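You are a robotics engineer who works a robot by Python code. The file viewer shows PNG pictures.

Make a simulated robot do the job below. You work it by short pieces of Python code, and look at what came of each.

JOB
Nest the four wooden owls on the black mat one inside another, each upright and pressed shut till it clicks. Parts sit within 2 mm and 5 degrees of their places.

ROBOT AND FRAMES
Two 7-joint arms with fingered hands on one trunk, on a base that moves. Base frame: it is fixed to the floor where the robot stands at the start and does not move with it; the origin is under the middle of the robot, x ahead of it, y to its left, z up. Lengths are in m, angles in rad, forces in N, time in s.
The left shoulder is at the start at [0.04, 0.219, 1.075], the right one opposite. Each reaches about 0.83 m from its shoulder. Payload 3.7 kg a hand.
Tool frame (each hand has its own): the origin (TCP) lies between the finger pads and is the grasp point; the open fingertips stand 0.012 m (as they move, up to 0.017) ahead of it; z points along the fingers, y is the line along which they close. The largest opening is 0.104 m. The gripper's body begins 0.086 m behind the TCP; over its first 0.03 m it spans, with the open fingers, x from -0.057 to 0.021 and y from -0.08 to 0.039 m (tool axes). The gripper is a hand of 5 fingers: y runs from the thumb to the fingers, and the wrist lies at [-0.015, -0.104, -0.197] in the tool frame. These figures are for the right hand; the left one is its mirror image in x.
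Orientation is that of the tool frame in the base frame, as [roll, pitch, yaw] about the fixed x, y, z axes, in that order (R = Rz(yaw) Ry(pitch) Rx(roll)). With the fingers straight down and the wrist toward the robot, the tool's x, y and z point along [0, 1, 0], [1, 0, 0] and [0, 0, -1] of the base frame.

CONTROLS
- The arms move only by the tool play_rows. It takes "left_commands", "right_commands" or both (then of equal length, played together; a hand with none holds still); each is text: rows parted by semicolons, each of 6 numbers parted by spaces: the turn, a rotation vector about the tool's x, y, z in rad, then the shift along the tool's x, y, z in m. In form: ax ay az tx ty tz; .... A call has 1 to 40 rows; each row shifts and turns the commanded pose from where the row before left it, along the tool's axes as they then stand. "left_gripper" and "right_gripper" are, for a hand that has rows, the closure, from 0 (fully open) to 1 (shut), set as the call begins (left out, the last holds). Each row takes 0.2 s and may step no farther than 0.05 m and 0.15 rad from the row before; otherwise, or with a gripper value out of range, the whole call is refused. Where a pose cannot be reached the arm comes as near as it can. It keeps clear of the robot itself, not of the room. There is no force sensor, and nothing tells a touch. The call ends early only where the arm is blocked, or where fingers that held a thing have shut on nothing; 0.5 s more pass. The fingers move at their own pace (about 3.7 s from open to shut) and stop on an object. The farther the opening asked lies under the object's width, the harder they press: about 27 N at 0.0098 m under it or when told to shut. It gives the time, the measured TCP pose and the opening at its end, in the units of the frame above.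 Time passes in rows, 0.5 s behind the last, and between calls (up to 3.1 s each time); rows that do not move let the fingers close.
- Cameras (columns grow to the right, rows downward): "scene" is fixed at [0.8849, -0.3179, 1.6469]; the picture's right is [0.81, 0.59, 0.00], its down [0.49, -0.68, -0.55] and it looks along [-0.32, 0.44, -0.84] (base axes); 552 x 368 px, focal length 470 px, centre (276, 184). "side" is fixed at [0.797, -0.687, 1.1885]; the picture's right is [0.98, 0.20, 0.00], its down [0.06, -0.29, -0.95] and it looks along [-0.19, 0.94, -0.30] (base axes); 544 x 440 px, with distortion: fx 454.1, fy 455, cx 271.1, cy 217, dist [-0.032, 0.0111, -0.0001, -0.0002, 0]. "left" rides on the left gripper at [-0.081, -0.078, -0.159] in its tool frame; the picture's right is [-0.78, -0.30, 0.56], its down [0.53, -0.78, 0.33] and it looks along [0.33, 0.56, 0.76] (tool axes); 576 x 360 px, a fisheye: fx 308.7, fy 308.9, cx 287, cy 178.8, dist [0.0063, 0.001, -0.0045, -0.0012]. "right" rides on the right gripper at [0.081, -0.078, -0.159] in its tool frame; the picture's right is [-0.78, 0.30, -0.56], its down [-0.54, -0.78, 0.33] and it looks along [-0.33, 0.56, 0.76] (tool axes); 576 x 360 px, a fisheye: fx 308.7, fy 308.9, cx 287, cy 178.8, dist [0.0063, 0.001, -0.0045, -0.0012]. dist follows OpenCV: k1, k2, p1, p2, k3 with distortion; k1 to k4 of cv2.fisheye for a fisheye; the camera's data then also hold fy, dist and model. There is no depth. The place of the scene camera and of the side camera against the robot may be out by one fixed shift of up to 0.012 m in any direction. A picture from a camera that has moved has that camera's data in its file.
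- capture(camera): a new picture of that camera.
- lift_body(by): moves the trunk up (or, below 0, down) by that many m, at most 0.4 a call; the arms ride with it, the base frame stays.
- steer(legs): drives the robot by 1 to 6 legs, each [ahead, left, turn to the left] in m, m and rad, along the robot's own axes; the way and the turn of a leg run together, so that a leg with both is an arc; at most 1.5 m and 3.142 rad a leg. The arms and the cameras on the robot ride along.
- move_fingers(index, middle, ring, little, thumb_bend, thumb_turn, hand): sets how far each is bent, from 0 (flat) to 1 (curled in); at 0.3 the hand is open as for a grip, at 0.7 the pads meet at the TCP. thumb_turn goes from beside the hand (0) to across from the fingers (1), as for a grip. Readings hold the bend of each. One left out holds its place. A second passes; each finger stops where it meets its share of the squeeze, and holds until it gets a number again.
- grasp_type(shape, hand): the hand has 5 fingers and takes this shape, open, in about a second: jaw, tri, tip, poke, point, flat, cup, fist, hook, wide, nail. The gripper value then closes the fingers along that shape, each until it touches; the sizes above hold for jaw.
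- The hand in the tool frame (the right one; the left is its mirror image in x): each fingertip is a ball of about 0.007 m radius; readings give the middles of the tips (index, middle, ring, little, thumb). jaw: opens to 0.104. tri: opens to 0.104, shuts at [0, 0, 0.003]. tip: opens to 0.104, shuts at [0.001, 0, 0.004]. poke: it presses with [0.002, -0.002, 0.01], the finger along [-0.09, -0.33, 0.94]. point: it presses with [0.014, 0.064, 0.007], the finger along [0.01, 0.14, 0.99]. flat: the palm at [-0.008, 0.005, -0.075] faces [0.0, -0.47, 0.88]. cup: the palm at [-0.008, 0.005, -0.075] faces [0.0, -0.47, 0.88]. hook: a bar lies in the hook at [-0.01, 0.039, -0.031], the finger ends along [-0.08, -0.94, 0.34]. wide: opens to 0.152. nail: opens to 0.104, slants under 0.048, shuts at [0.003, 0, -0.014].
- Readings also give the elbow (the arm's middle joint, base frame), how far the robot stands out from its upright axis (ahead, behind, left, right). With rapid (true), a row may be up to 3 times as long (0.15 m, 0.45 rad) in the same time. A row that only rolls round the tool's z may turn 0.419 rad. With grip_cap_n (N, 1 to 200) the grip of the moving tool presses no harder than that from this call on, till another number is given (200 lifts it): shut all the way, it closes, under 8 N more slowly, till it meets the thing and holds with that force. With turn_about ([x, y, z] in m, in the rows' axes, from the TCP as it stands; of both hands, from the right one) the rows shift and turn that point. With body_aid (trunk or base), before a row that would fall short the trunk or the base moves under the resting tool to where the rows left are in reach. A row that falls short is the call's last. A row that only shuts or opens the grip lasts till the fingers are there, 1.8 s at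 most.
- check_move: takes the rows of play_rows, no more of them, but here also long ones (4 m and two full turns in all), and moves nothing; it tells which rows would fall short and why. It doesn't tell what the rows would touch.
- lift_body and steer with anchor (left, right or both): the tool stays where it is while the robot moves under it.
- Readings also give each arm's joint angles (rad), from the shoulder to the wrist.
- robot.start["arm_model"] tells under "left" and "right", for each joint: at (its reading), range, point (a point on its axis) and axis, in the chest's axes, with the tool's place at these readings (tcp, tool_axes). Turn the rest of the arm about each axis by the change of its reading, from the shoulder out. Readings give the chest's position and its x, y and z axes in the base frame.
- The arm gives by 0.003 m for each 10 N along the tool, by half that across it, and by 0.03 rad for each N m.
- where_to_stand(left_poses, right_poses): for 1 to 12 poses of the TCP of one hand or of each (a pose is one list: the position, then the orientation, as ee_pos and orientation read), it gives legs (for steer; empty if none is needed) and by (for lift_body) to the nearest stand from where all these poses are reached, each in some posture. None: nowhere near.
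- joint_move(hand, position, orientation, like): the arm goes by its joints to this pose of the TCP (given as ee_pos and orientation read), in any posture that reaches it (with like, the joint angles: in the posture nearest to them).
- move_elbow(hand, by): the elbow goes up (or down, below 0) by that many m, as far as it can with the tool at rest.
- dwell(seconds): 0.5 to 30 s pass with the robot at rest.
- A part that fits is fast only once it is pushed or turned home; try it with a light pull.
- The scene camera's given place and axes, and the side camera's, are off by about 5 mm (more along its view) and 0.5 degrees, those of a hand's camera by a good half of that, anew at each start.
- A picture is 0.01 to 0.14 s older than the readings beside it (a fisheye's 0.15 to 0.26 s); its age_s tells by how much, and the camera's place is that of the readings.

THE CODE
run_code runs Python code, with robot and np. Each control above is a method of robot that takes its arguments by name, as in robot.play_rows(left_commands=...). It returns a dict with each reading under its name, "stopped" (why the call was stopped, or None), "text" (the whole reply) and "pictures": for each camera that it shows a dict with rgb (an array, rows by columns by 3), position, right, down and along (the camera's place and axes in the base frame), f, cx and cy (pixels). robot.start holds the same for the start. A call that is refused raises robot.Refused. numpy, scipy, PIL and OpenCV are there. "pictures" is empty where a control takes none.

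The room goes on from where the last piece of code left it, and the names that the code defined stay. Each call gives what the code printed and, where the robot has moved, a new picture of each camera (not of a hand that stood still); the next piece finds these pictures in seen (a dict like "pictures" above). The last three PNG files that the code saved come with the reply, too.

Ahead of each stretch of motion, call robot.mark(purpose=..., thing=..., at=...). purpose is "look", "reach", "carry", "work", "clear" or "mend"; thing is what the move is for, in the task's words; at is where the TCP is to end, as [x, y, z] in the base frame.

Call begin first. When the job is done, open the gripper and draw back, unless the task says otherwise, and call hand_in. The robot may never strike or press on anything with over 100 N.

Request:
begin()

```text
The code runs in /workdir/runs/start0.
time_s: 0.0
left_ee_pos: [0.5402, 0.2679, 1.0769]
left_orientation: [-3.141, 0.0, 1.57]
left_width: 0.1034
left_shape: jaw
left_bend: [0.3, 0.3, 0.3, 0.3, 0.3, 0.97]
left_fingertips: [[-0.0052, 0.0582, 0.0034], [0.0109, 0.0591, 0.0042], [0.0294, 0.0599, -0.0002], [0.0434, 0.0564, -0.0188], [0.0005, -0.0601, 0.0022]]
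left_joint angles: [1.475, 0.742, -0.712, 1.635, 1.044, -1.864, 0.579]
left_elbow: [0.2814, 0.4248, 1.0699]
right_ee_pos: [0.4717, -0.167, 1.0472]
right_orientation: [-3.141, 0.0, 1.57]
right_width: 0.1037
right_shape: jaw
right_bend: [0.3, 0.3, 0.3, 0.3, 0.3, 0.97]
right_fingertips: [[0.0058, 0.0576, 0.0036], [-0.0106, 0.0585, 0.0043], [-0.0285, 0.059, 0.0004], [-0.0425, 0.0577, -0.0183], [-0.0006, -0.0583, 0.0019]]
right_joint angles: [1.52, 0.695, -0.887, 1.979, -1.997, 1.925, -2.119]
right_elbow: [0.2947, -0.4117, 1.0764]
trunk travel left (down, up): [-0.312, 0.159]
robot x, y, heading: [-0.0005, 0.0018, 0.002]
stands out: [0.617, 0.392, 0.504, 0.486]
chest position: [0.0015, 0.0005, 1.074]
chest axes: [[1.0, 0.0, -0.0021], [0.0, 1.0, -0.0003], [0.0021, 0.0003, 1.0]]
at 0 s; pictures: scene, right, left, side
```

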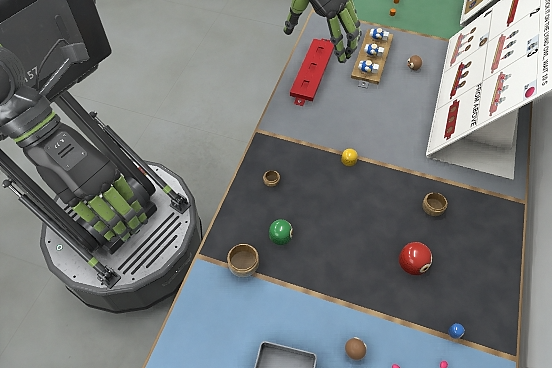

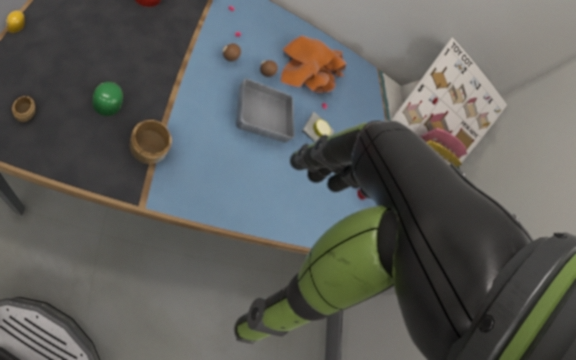

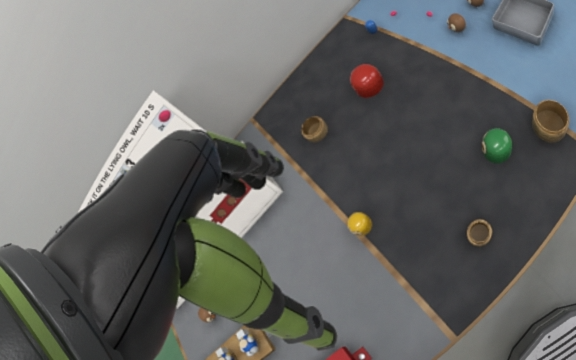

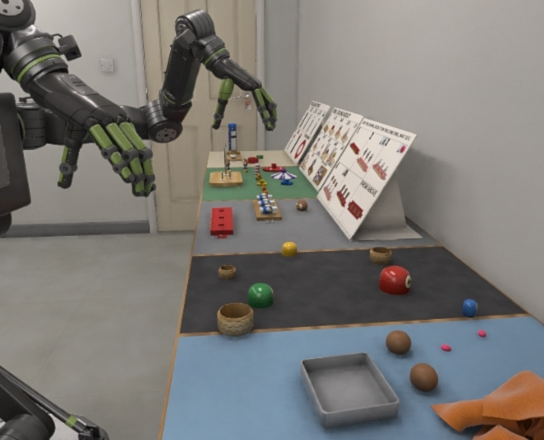

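```python
from PIL import Image
import cv2, json
S=robot.start
print(S.keys())
for k,p in S['pictures'].items():
    print(k,{a:(b if a!='rgb' else b.shape) for a,b in p.items()})
print(S['arm_model'])
def crop(p,box,sc,name):
    im=Image.fromarray(p['rgb']).crop(box)
    im=im.resize((im.width*sc,im.height*sc),Image.BICUBIC); im.save(name)
P=S['pictures']
crop(P['scene'],(200,120,500,368),5,'a.png')
crop(P['side'],(190,220,500,360),5,'b.png')
crop(P['left'],(280,0,576,280),5,'c.png')
```

```text
dict_keys(['stopped', 'text', 'time_s', 'left_ee_pos', 'left_orientation', 'left_width', 'left_shape', 'left_bend', 'left_fingertips', 'left_joint angles', 'left_elbow', 'right_ee_pos', 'right_orientation', 'right_width', 'right_shape', 'right_bend', 'right_fingertips', 'right_joint angles', 'right_elbow', 'trunk travel left (down, up)', 'robot x, y, heading', 'stands out', 'chest position', 'chest axes', 'pictures', 'arm_model'])
scene {'position': array([ 0.8849, -0.3179,  1.6469]), 'right': array([0.8087, 0.5883, 0.    ]), 'down': array([ 0.4922, -0.6766, -0.5477]), 'along': array([-0.3222,  0.4429, -0.8367]), 'f': 470.0, 'cx': 276.0, 'cy': 184.0, 'age_s': 0.104, 'rgb': (368, 552, 3)}
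right {'position': array([ 0.3929, -0.0864,  1.2063]), 'right': array([ 0.2971, -0.7758,  0.5566]), 'down': array([-0.7772, -0.5351, -0.3312]), 'along': array([ 0.5548, -0.3342, -0.7619]), 'f': 308.7, 'cx': 287.0, 'cy': 178.8, 'fy': 308.9, 'dist': array([ 0.0063,  0.001 , -0.0045, -0.0012]), 'model': 'fisheye', 'age_s': 0.16, 'rgb': (360, 576, 3)}
left {'position': array([0.4632, 0.1881, 1.2352]), 'right': array([-0.296 , -0.7765, -0.5562]), 'down': array([-0.7779,  0.5339, -0.3315]), 'along': array([ 0.5544,  0.3345, -0.762 ]), 'f': 308.7, 'cx': 287.0, 'cy': 178.8, 'fy': 308.9, 'dist': array([ 0.0063,  0.001 , -0.0045, -0.0012]), 'model': 'fisheye', 'age_s': 0.202, 'rgb': (360, 576, 3)}
side {'position': array([ 0.797 , -0.687 ,  1.1885]), 'right': array([0.9805, 0.1963, 0.    ]), 'down': array([ 0.0584, -0.2917, -0.9547]), 'along': array([-0.1875,  0.9361, -0.2975]), 'f': 454.1, 'cx': 271.1, 'cy': 217.0, 'fy': 455.0, 'dist': array([-0.032 ,  0.0111, -0.0001, -0.0002,  0.    ]), 'model': 'radial', 'age_s': 0.093, 'rgb': (440, 544, 3)}
{'left': {'at': [1.47463, 0.74211, -0.71262, 1.6352, 1.04423, -1.86488, 0.5798], 'range': [[-1.15192, 2.96706], [-0.40143, 2.56563], [-2.56563, 2.56563], [0.03491, 2.51327], [-2.86234, 2.86234], [-2.00713, 2.00713], [-3.00197, 3.00197]], 'point': [[0.0378, 0.1503, 0.0007], [0.0378, 0.2188, 0.0007], [0.1076, 0.2831, -0.0058], [0.2808, 0.4235, -0.0069], [0.3394, 0.3872, 0.0596], [0.4315, 0.2828, 0.2018], [0.4648, 0.2828, 0.158]], 'axis': [[0.0, -1.0, -0.0003], [0.0939, -0.0003, 0.9956], [-0.7338, -0.6758, 0.069], [0.4476, -0.5575, -0.6992], [-0.4627, 0.5246, -0.7146], [-0.4366, -0.8364, -0.3313], [-0.6043, -0.0002, 0.7968]], 'slides': [False, False, False, False, False, False, False], 'tcp': [0.5366, 0.2678, 0.0049], 'tool_axes': [[0.0001, 1.0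, 0.0003], [1.0, -0.0001, 0.0031], [0.0031, 0.0003, -1.0]]}, 'right': {'at': [1.52018, 0.69482, -0.88733, 1.97868, -1.99631, 1.92545, -2.11831], 'range': [[-1.15192, 2.96706], [-0.40143, 2.56563], [-2.56563, 2.56563], [0.03491, 2.51327], [-2.86234, 2.86234], [-2.00713, 2.00713], [-3.00197, 3.00197]], 'point': [[0.0378, -0.151, 0.0006], [0.0378, -0.2195, 0.0006], [0.1108, -0.2804, -0.003], [0.2917, -0.4107, 0.0009], [0.3267, -0.3427, 0.0586], [0.3623, -0.1833, 0.1724], [0.3956, -0.1833, 0.1286]], 'axis': [[0.0, -1.0, -0.0003], [-0.0485, 0.0003, -0.9988], [0.7673, -0.6402, -0.0374], [-0.3662, -0.4853, 0.794], [0.179, 0.8006, 0.5719], [-0.6805, 0.5206, -0.5157], [0.6042, 0.0004, -0.7969]], 'slides': [False, False, False, False, False, False, False], 'tcp': [0.4674, -0.1682, -0.0245], 'tool_axes': [[-0.0002, 1.0, 0.0003], [1.0, 0.0002, 0.0029], [0.0029, 0.0003, -1.0]]}}
at 0 s; pictures: a.png, b.png, c.png
```

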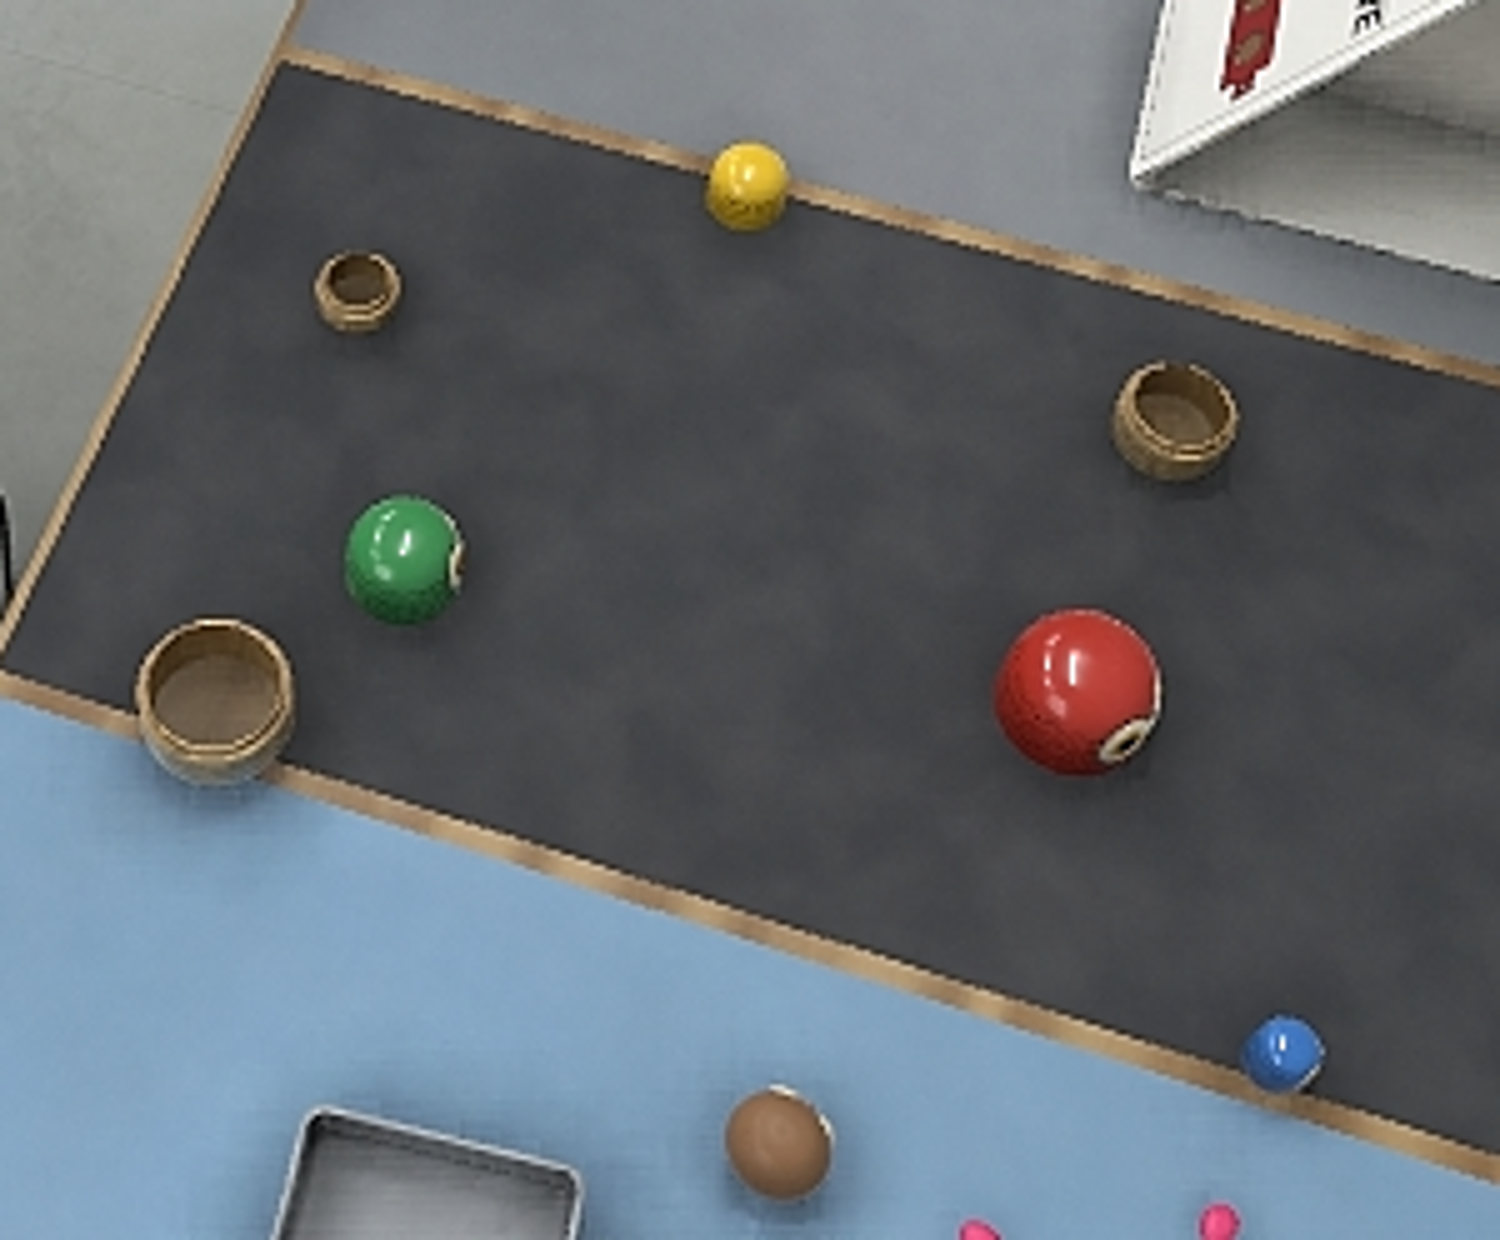

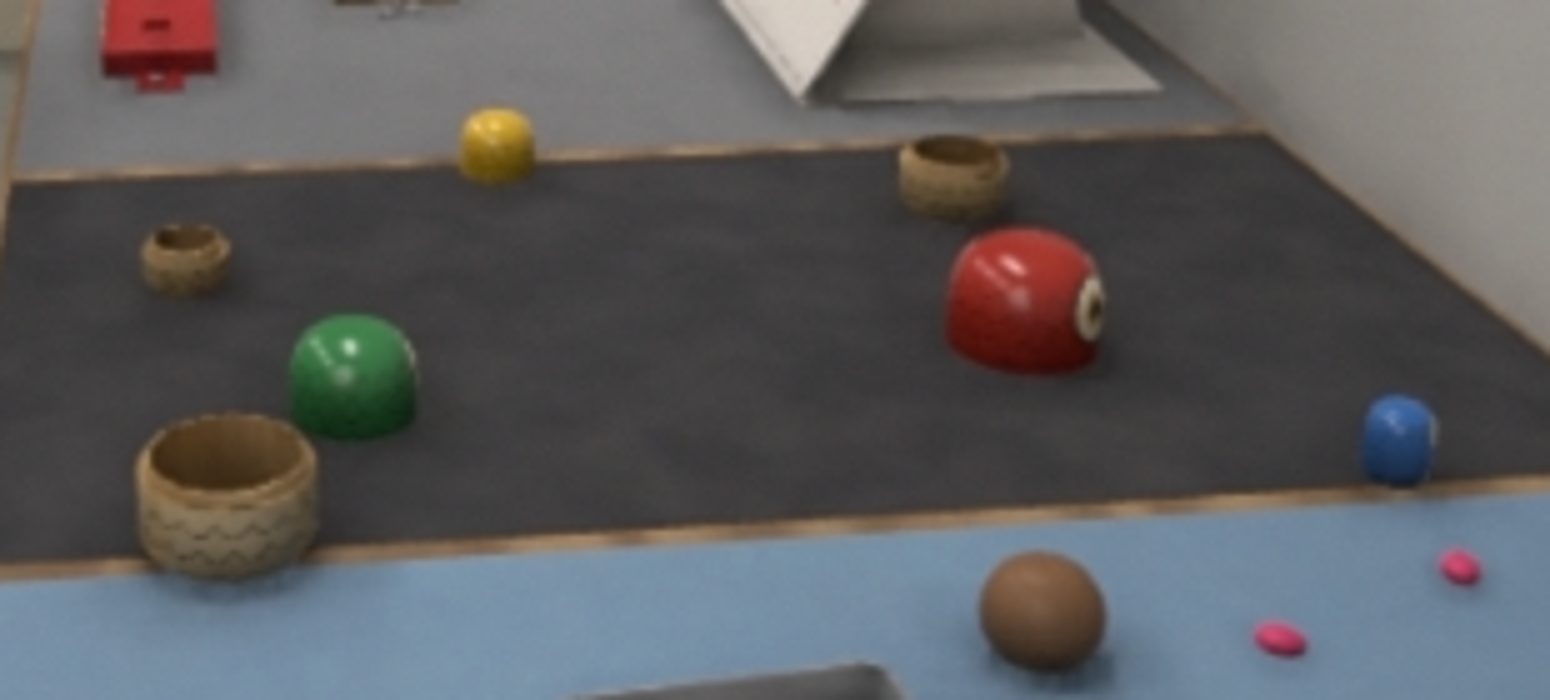

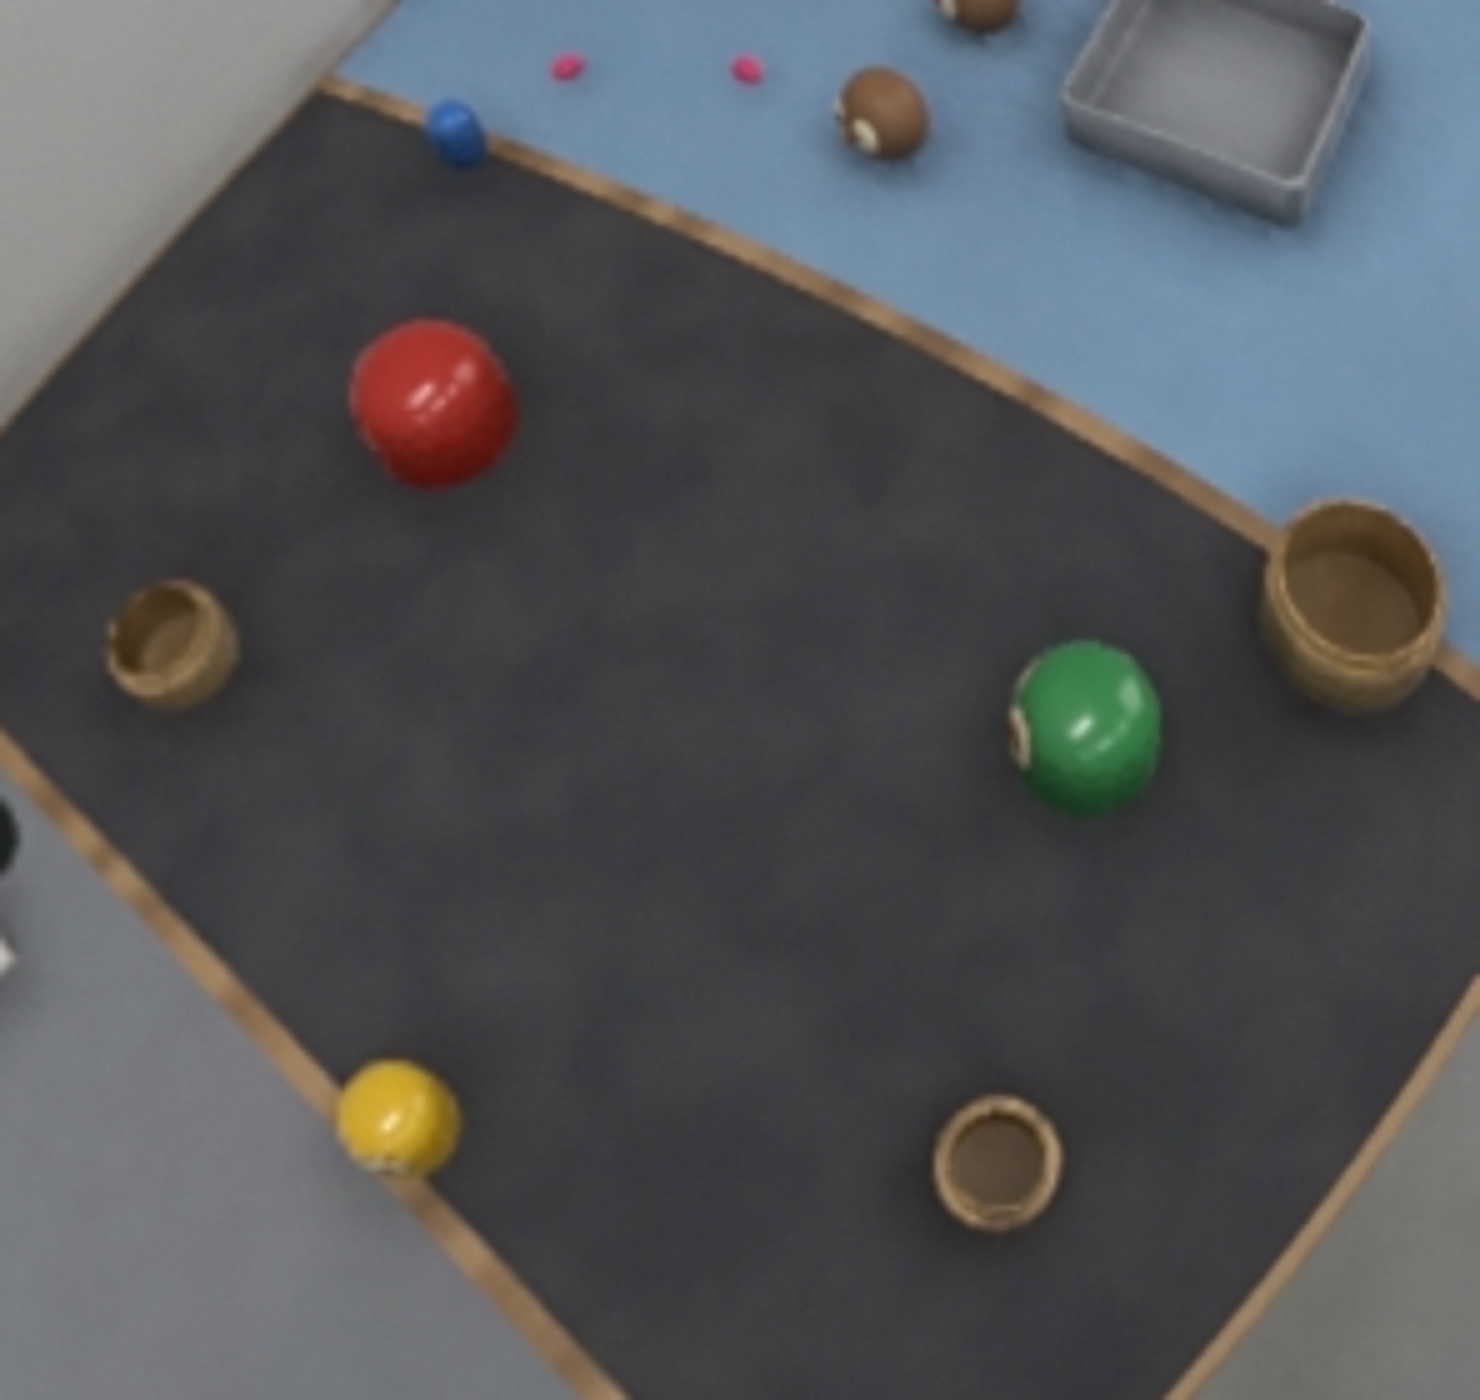

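```python
from scipy.spatial.transform import Rotation as Rot
from scipy.optimize import least_squares
np.set_printoptions(precision=4,suppress=True,linewidth=160)
def camR(p):
    M=np.array([p['right'],p['down'],p['along']]).T
    u,s,vt=np.linalg.svd(M); return u@vt
def proj(p,X):
    X=np.atleast_2d(X); c=(X-p['position'])@camR(p)
    fx=p['f']; fy=p.get('fy',fx); m=p.get('model')
    if m=='fisheye':
        r=np.hypot(c[:,0],c[:,1]); th=np.arctan2(r,c[:,2]); k=p['dist']
        td=th*(1+k[0]*th**2+k[1]*th**4+k[2]*th**6+k[3]*th**8)
        x=c[:,0]/np.maximum(r,1e-12)*td; y=c[:,1]/np.maximum(r,1e-12)*td
    else:
        x=c[:,0]/c[:,2]; y=c[:,1]/c[:,2]
        if m=='radial':
            k1,k2,p1,p2,k3=p['dist']; r2=x*x+y*y; g=1+k1*r2+k2*r2**2+k3*r2**3
            x,y=x*g+2*p1*x*y+p2*(r2+2*x*x), y*g+p1*(r2+2*y*y)+2*p2*x*y
    return np.c_[fx*x+p['cx'],fy*y+p['cy']]
def ray(p,uv):
    fx=p['f']; fy=p.get('fy',fx); m=p.get('model')
    x=(uv[0]-p['cx'])/fx; y=(uv[1]-p['cy'])/fy
    if m=='fisheye':
        td=np.hypot(x,y); th=td; k=p['dist']
        for i in range(20): th=td/(1+k[0]*th**2+k[1]*th**4+k[2]*th**6+k[3]*th**8)
        d=np.array([x/td*np.sin(th),y/td*np.sin(th),np.cos(th)])
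    else:
        if m=='radial':
            k1,k2,p1,p2,k3=p['dist']; x0,y0=x,y
            for i in range(20):
                r2=x*x+y*y; g=1+k1*r2+k2*r2**2+k3*r2**3
                x,y=(x0-2*p1*x*y-p2*(r2+2*x*x))/g,(y0-p1*(r2+2*y*y)-2*p2*x*y)/g
        d=np.array([x,y,1.]); d/=np.linalg.norm(d)
    return camR(p)@d
def tri(obs):
    A=np.zeros((3,3)); b=np.zeros(3)
    for p,uv in obs:
        d=ray(p,uv); M=np.eye(3)-np.outer(d,d); A+=M; b+=M@p['position']
    X=np.linalg.solve(A,b)
    return X,[proj(p,X)[0]-uv for p,uv in obs]
def onz(p,uv,z):
    d=ray(p,uv); return p['position']+d*(z-p['position'][2])/d[2]
sc=lambda u,v:(P['scene'],np.array([200+u/5-.5,120+v/5-.5]))
sd=lambda u,v:(P['side'],np.array([190+u/5-.5,220+v/5-.5]))
lf=lambda u,v:(P['left'],np.array([280+u/5-.5,v/5-.5]))
rt=lambda u,v:(P['right'],np.array([u,v]))
O={'yellow':[sc(748,186),sd(497,146),lf(399,1119),rt(15.5,20.5)],
'green':[sc(405,560),sd(353,377),lf(1086,727),rt(108,98)],
'red':[sc(1078,692),sd(1024,300),lf(434,404)],
'blue':[sc(1283,1054),sd(1399,440),lf(456,134)],
'cS':[sc(358,291),sd(186,260),lf(998,1163),rt(23.5,108.5)],
'cM':[sc(1176,421),sd(953,177),lf(172,645)],
'cL':[sc(216,701),sd(227,495),lf(1353,605),rt(150.5,141.5)],
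}
for k,o in O.items():
    X,r=tri(o); print(k,X,np.round(r,1).tolist())
c=robot.capture(camera='scene'); print(c.keys()); 
d=c['pictures']['scene']['rgb'].astype(float)-P['scene']['rgb']; print(d.std())
crop(P['right'],(0,0,240,220),6,'a.png')
```

```text
yellow [0.6415 0.2941 0.7962] [[-0.8, -2.8], [-0.7, 2.2], [-2.1, -3.6], [0.3, 0.8]]
green [0.6267 0.0505 0.796 ] [[-0.6, -3.5], [-1.0, 3.2], [-2.2, -3.8], [0.5, 0.6]]
red [0.8746 0.1563 0.7987] [[-1.3, -3.3], [-0.4, 4.0], [-2.2, -3.4]]
blue [0.9992 0.0719 0.7961] [[-1.7, -3.0], [0.1, 3.9], [-2.0, -2.5]]
cS [0.534  0.1448 0.7955] [[-0.4, -2.6], [-1.0, 1.9], [-1.6, -3.2], [0.6, 0.4]]
cM [0.8518 0.2923 0.7966] [[-1.4, -2.4], [-0.0, 2.8], [-1.8, -2.6]]
cL [ 0.6051 -0.0448  0.7991] [[-0.2, -3.3], [-1.2, 2.9], [-2.1, -3.4], [0.5, 0.9]]
dict_keys(['stopped', 'text', 'taken', 'pictures'])
1.1466531694126985
at 0 s; pictures: a.png
```

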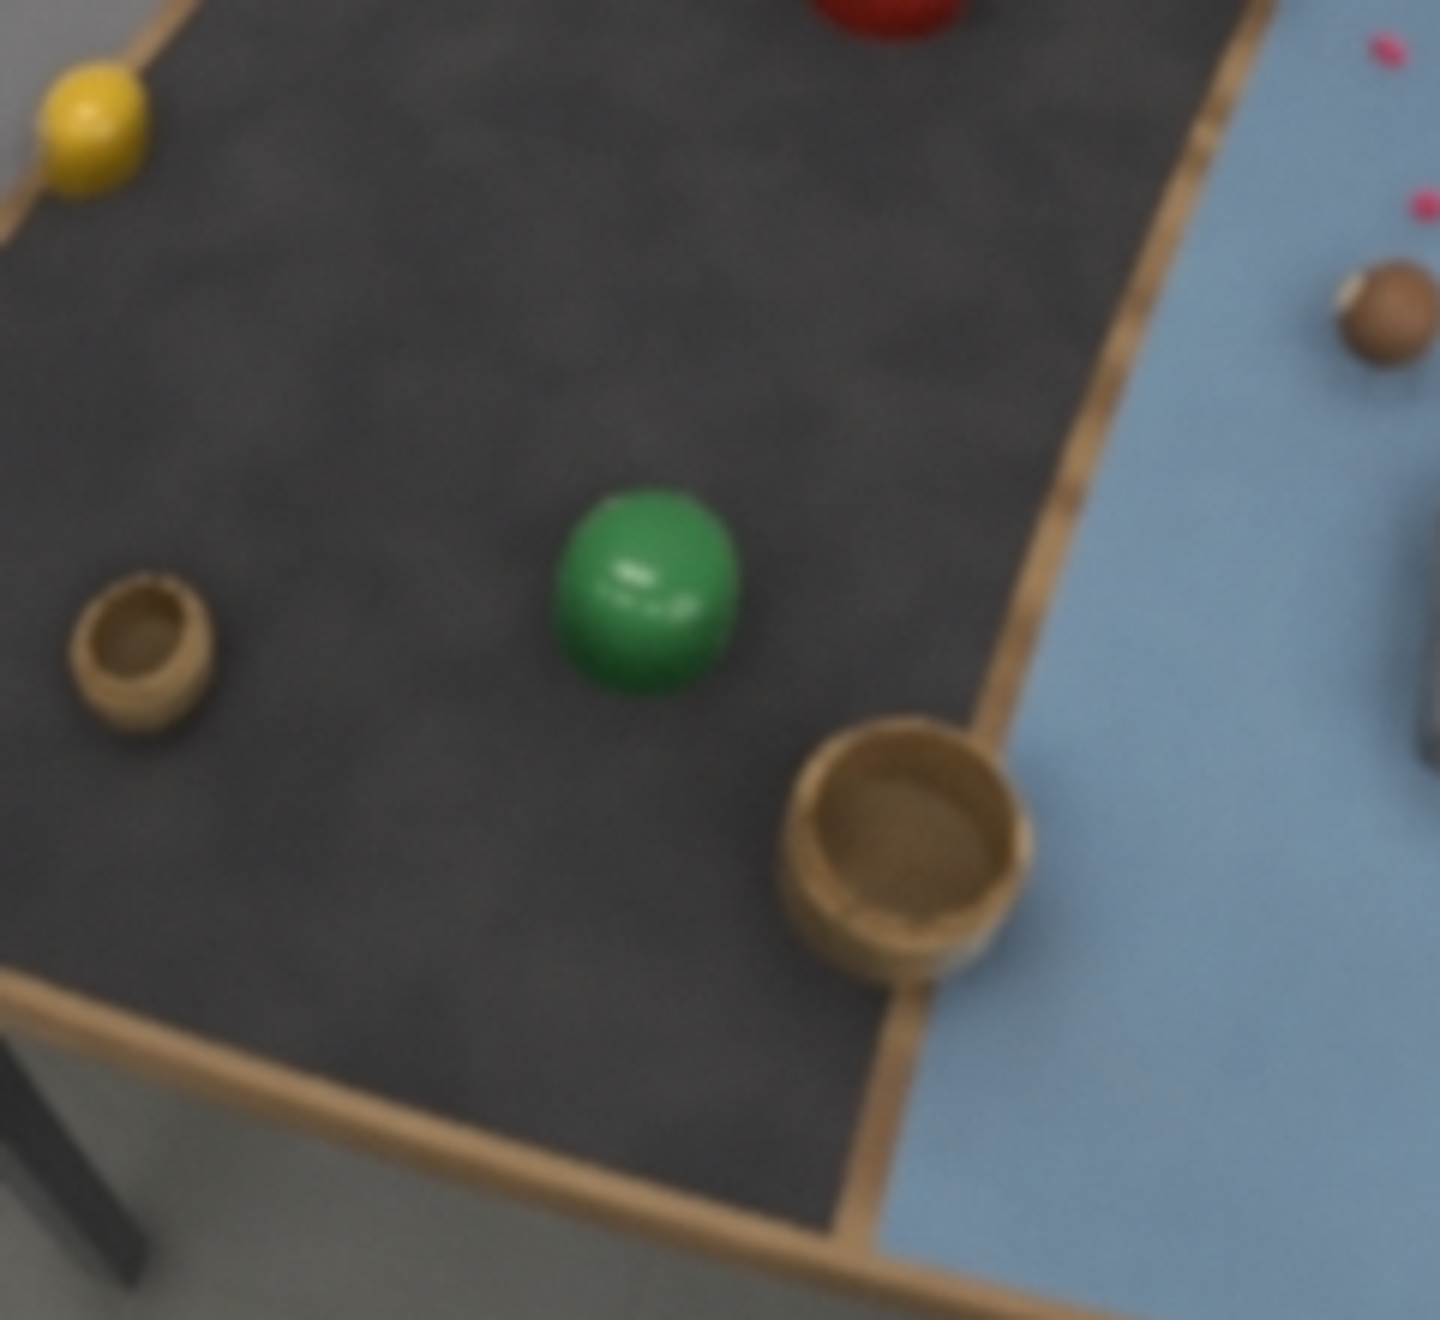

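```python
import time
def avg(cam,n=6):
    ps=[robot.capture(camera=cam)['pictures'][cam] for i in range(n)]
    p=dict(ps[-1]); p['rgbf']=np.mean([q['rgb'].astype(np.float32) for q in ps],0); p['rgb']=np.clip(p['rgbf']+.5,0,255).astype(np.uint8); return p
t=time.time()
A0={c:avg(c,8) for c in ['scene','side','left','right']}
print(time.time()-t)
X0={k:tri(o)[0] for k,o in O.items()}
def zoom(p,X,half,size=320,gam=0.75):
    uv=proj(p,X)[0]; s=size/(2*half)
    M=np.array([[s,0,size/2-.5-s*uv[0]],[0,s,size/2-.5-s*uv[1]]])
    im=cv2.warpAffine(p.get('rgbf',p['rgb'].astype(np.float32)),M,(size,size),flags=cv2.INTER_LANCZOS4)
    return (255*(np.clip(im,0,255)/255)**gam).astype(np.uint8),M
def sheet(names,cams,fn,size=400,halfm=0.04):
    rows=[]
    for c in cams:
        p=A0[c]; rows.append(np.hstack([zoom(p,X0[k],halfm*p['f']/np.linalg.norm(X0[k]-p['position']),size)[0] for k in names]))
    Image.fromarray(np.vstack(rows)).save(fn)
sheet(['cL','cM','cS'],['scene','side','left'],'a.png',480)
sheet(['red','green','yellow','blue'],['scene','side','left'],'b.png')
```

```text
14.022915840148926
at 0 s; pictures: a.png, b.png
```

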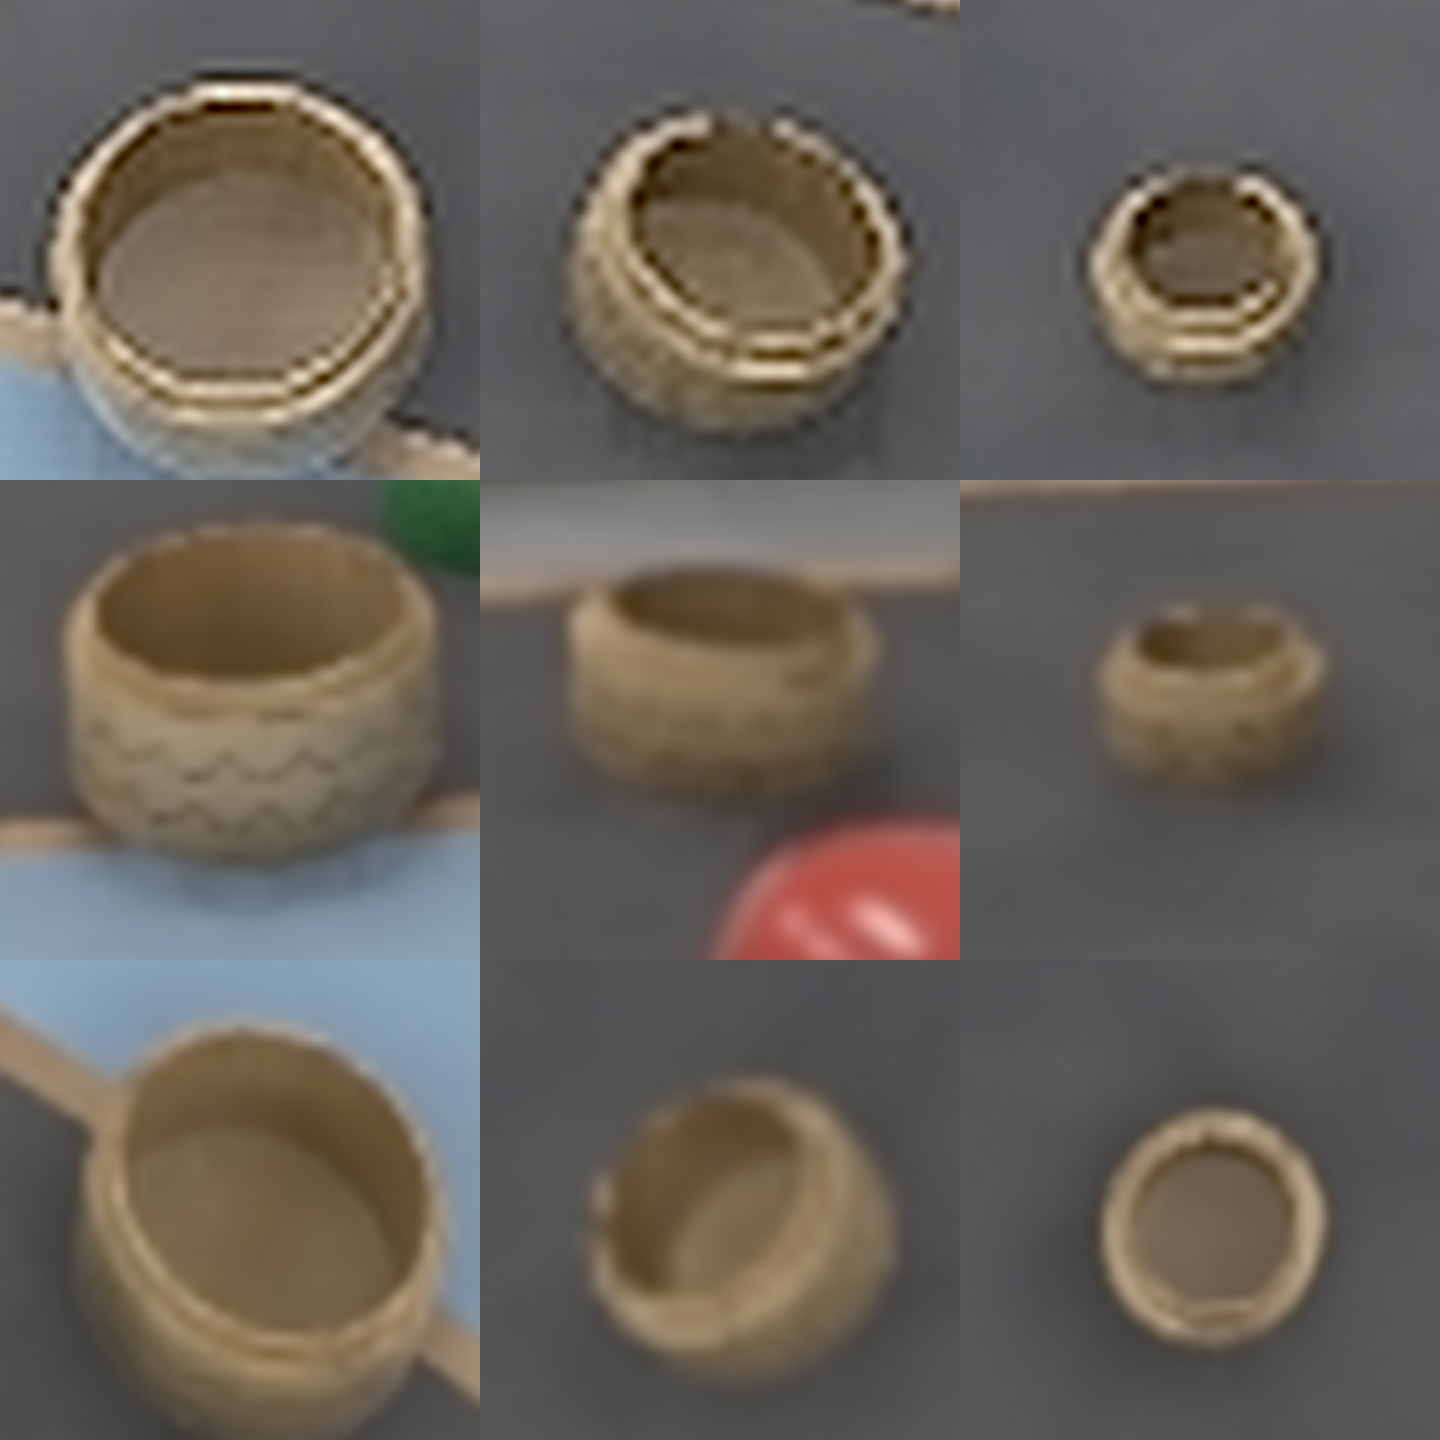

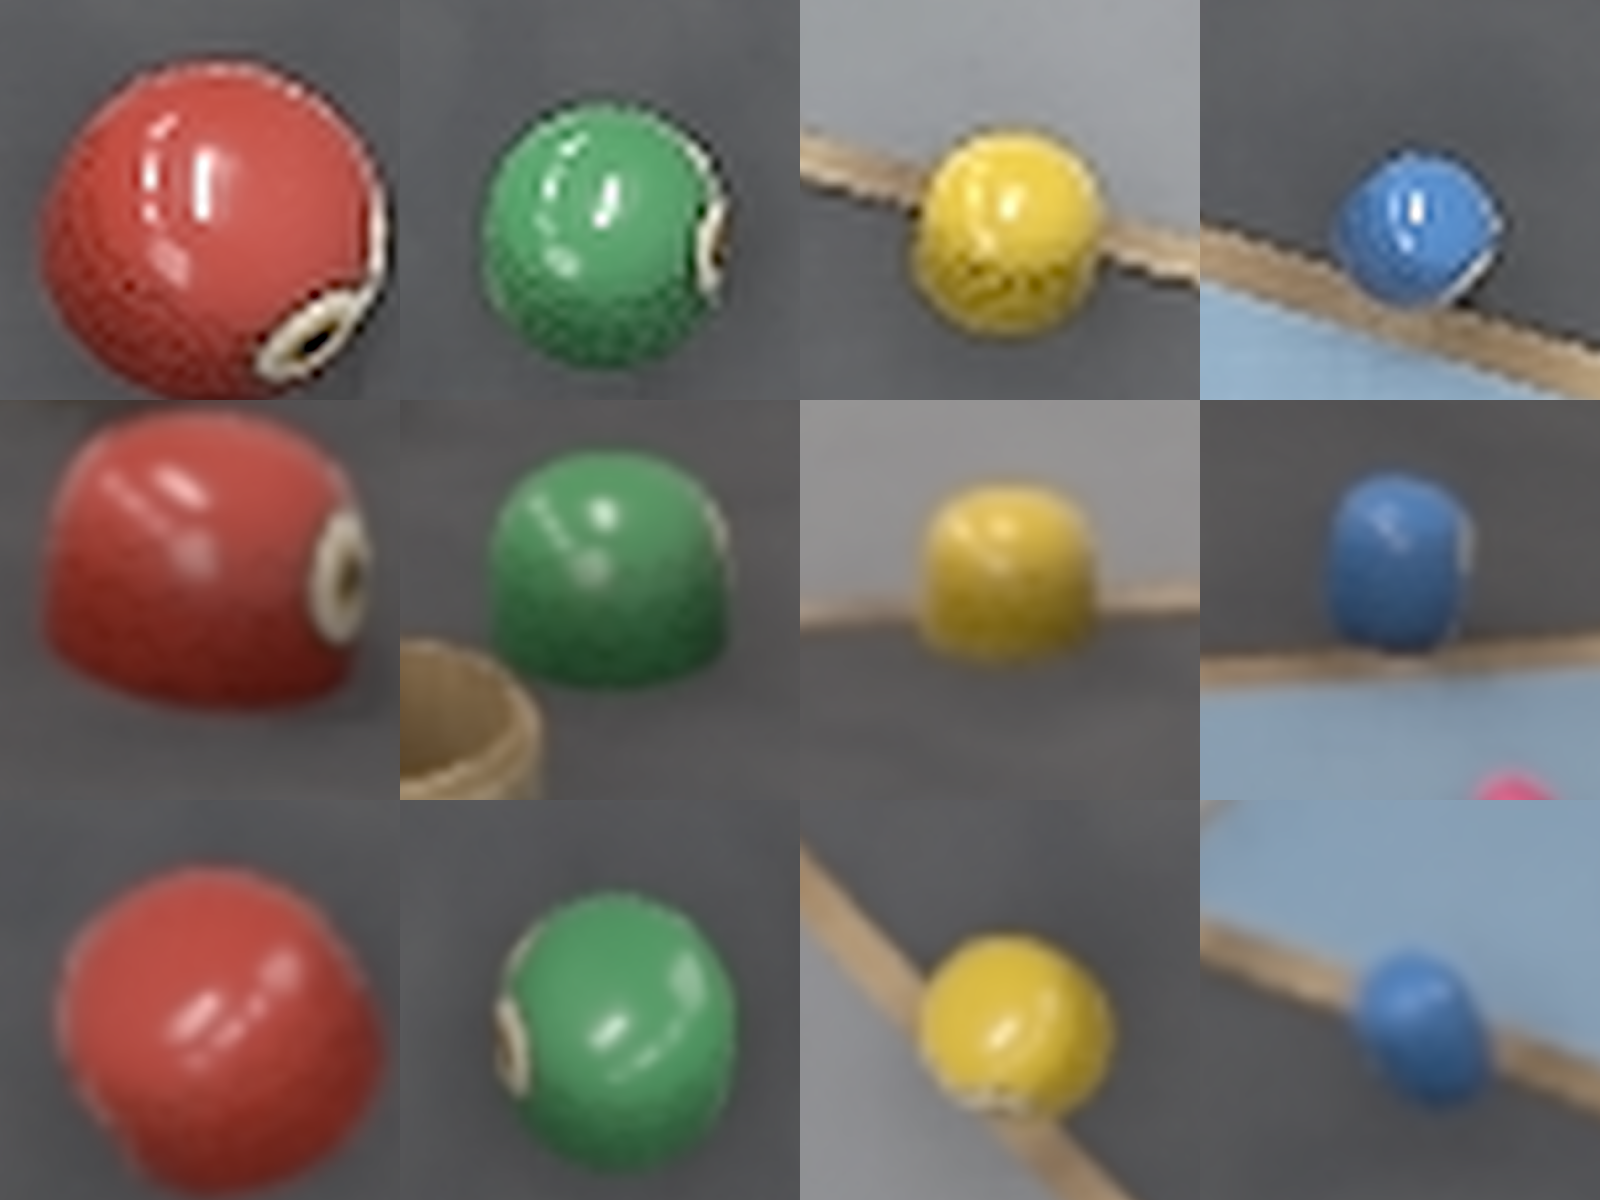

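```python
crop(A0['scene'],(0,0,300,368),4,'a.png')
crop(A0['side'],(0,0,300,440),3,'b.png')
crop(A0['right'],(0,0,576,360),3,'c.png')
zt=0.78
for n,o in [('mat FL',sc(283,62)),('mat FR',sc(2,668)),('matFL l',(P['left'],(457,336))),('matFR r',rt(138.5,205.5)),('matBR l',lf(318,92)),('matBL s',sd(1265,132)),('edge r',rt(308,249))]:
    print(n,onz(*o,zt))
poses=[list(X0[k])+[np.pi,0,np.pi/2] for k in X0]
for a in [dict(left_poses=poses),dict(right_poses=poses),dict(right_poses=[poses[3]]),dict(left_poses=[poses[3]])]:
    try: print(robot.where_to_stand(**a)['text'])
    except Exception as e: print(e)
```

```text
mat FL [0.4257 0.2329 0.78  ]
mat FR [ 0.525  -0.0833  0.78  ]
matFL l [0.4171 0.2359 0.78  ]
matFR r [ 0.5214 -0.0782  0.78  ]
matBR l [1.0939 0.1    0.78  ]
matBL s [1.0114 0.4435 0.78  ]
edge r [ 0.6036 -0.3592  0.78  ]
legs: [[0.6, -0.225, 0.0]]
by: 0.1
legs: [[0.225, 0.075, 0.0], [0.0, 0.0, 1.047]]
by: -0.3
legs: [[0.45, 0.0, 0.0]]
by: 0.0
legs: [[0.375, -0.075, 0.0]]
by: 0.0
at 0 s; pictures: scene, side, a.png, b.png, c.png
```

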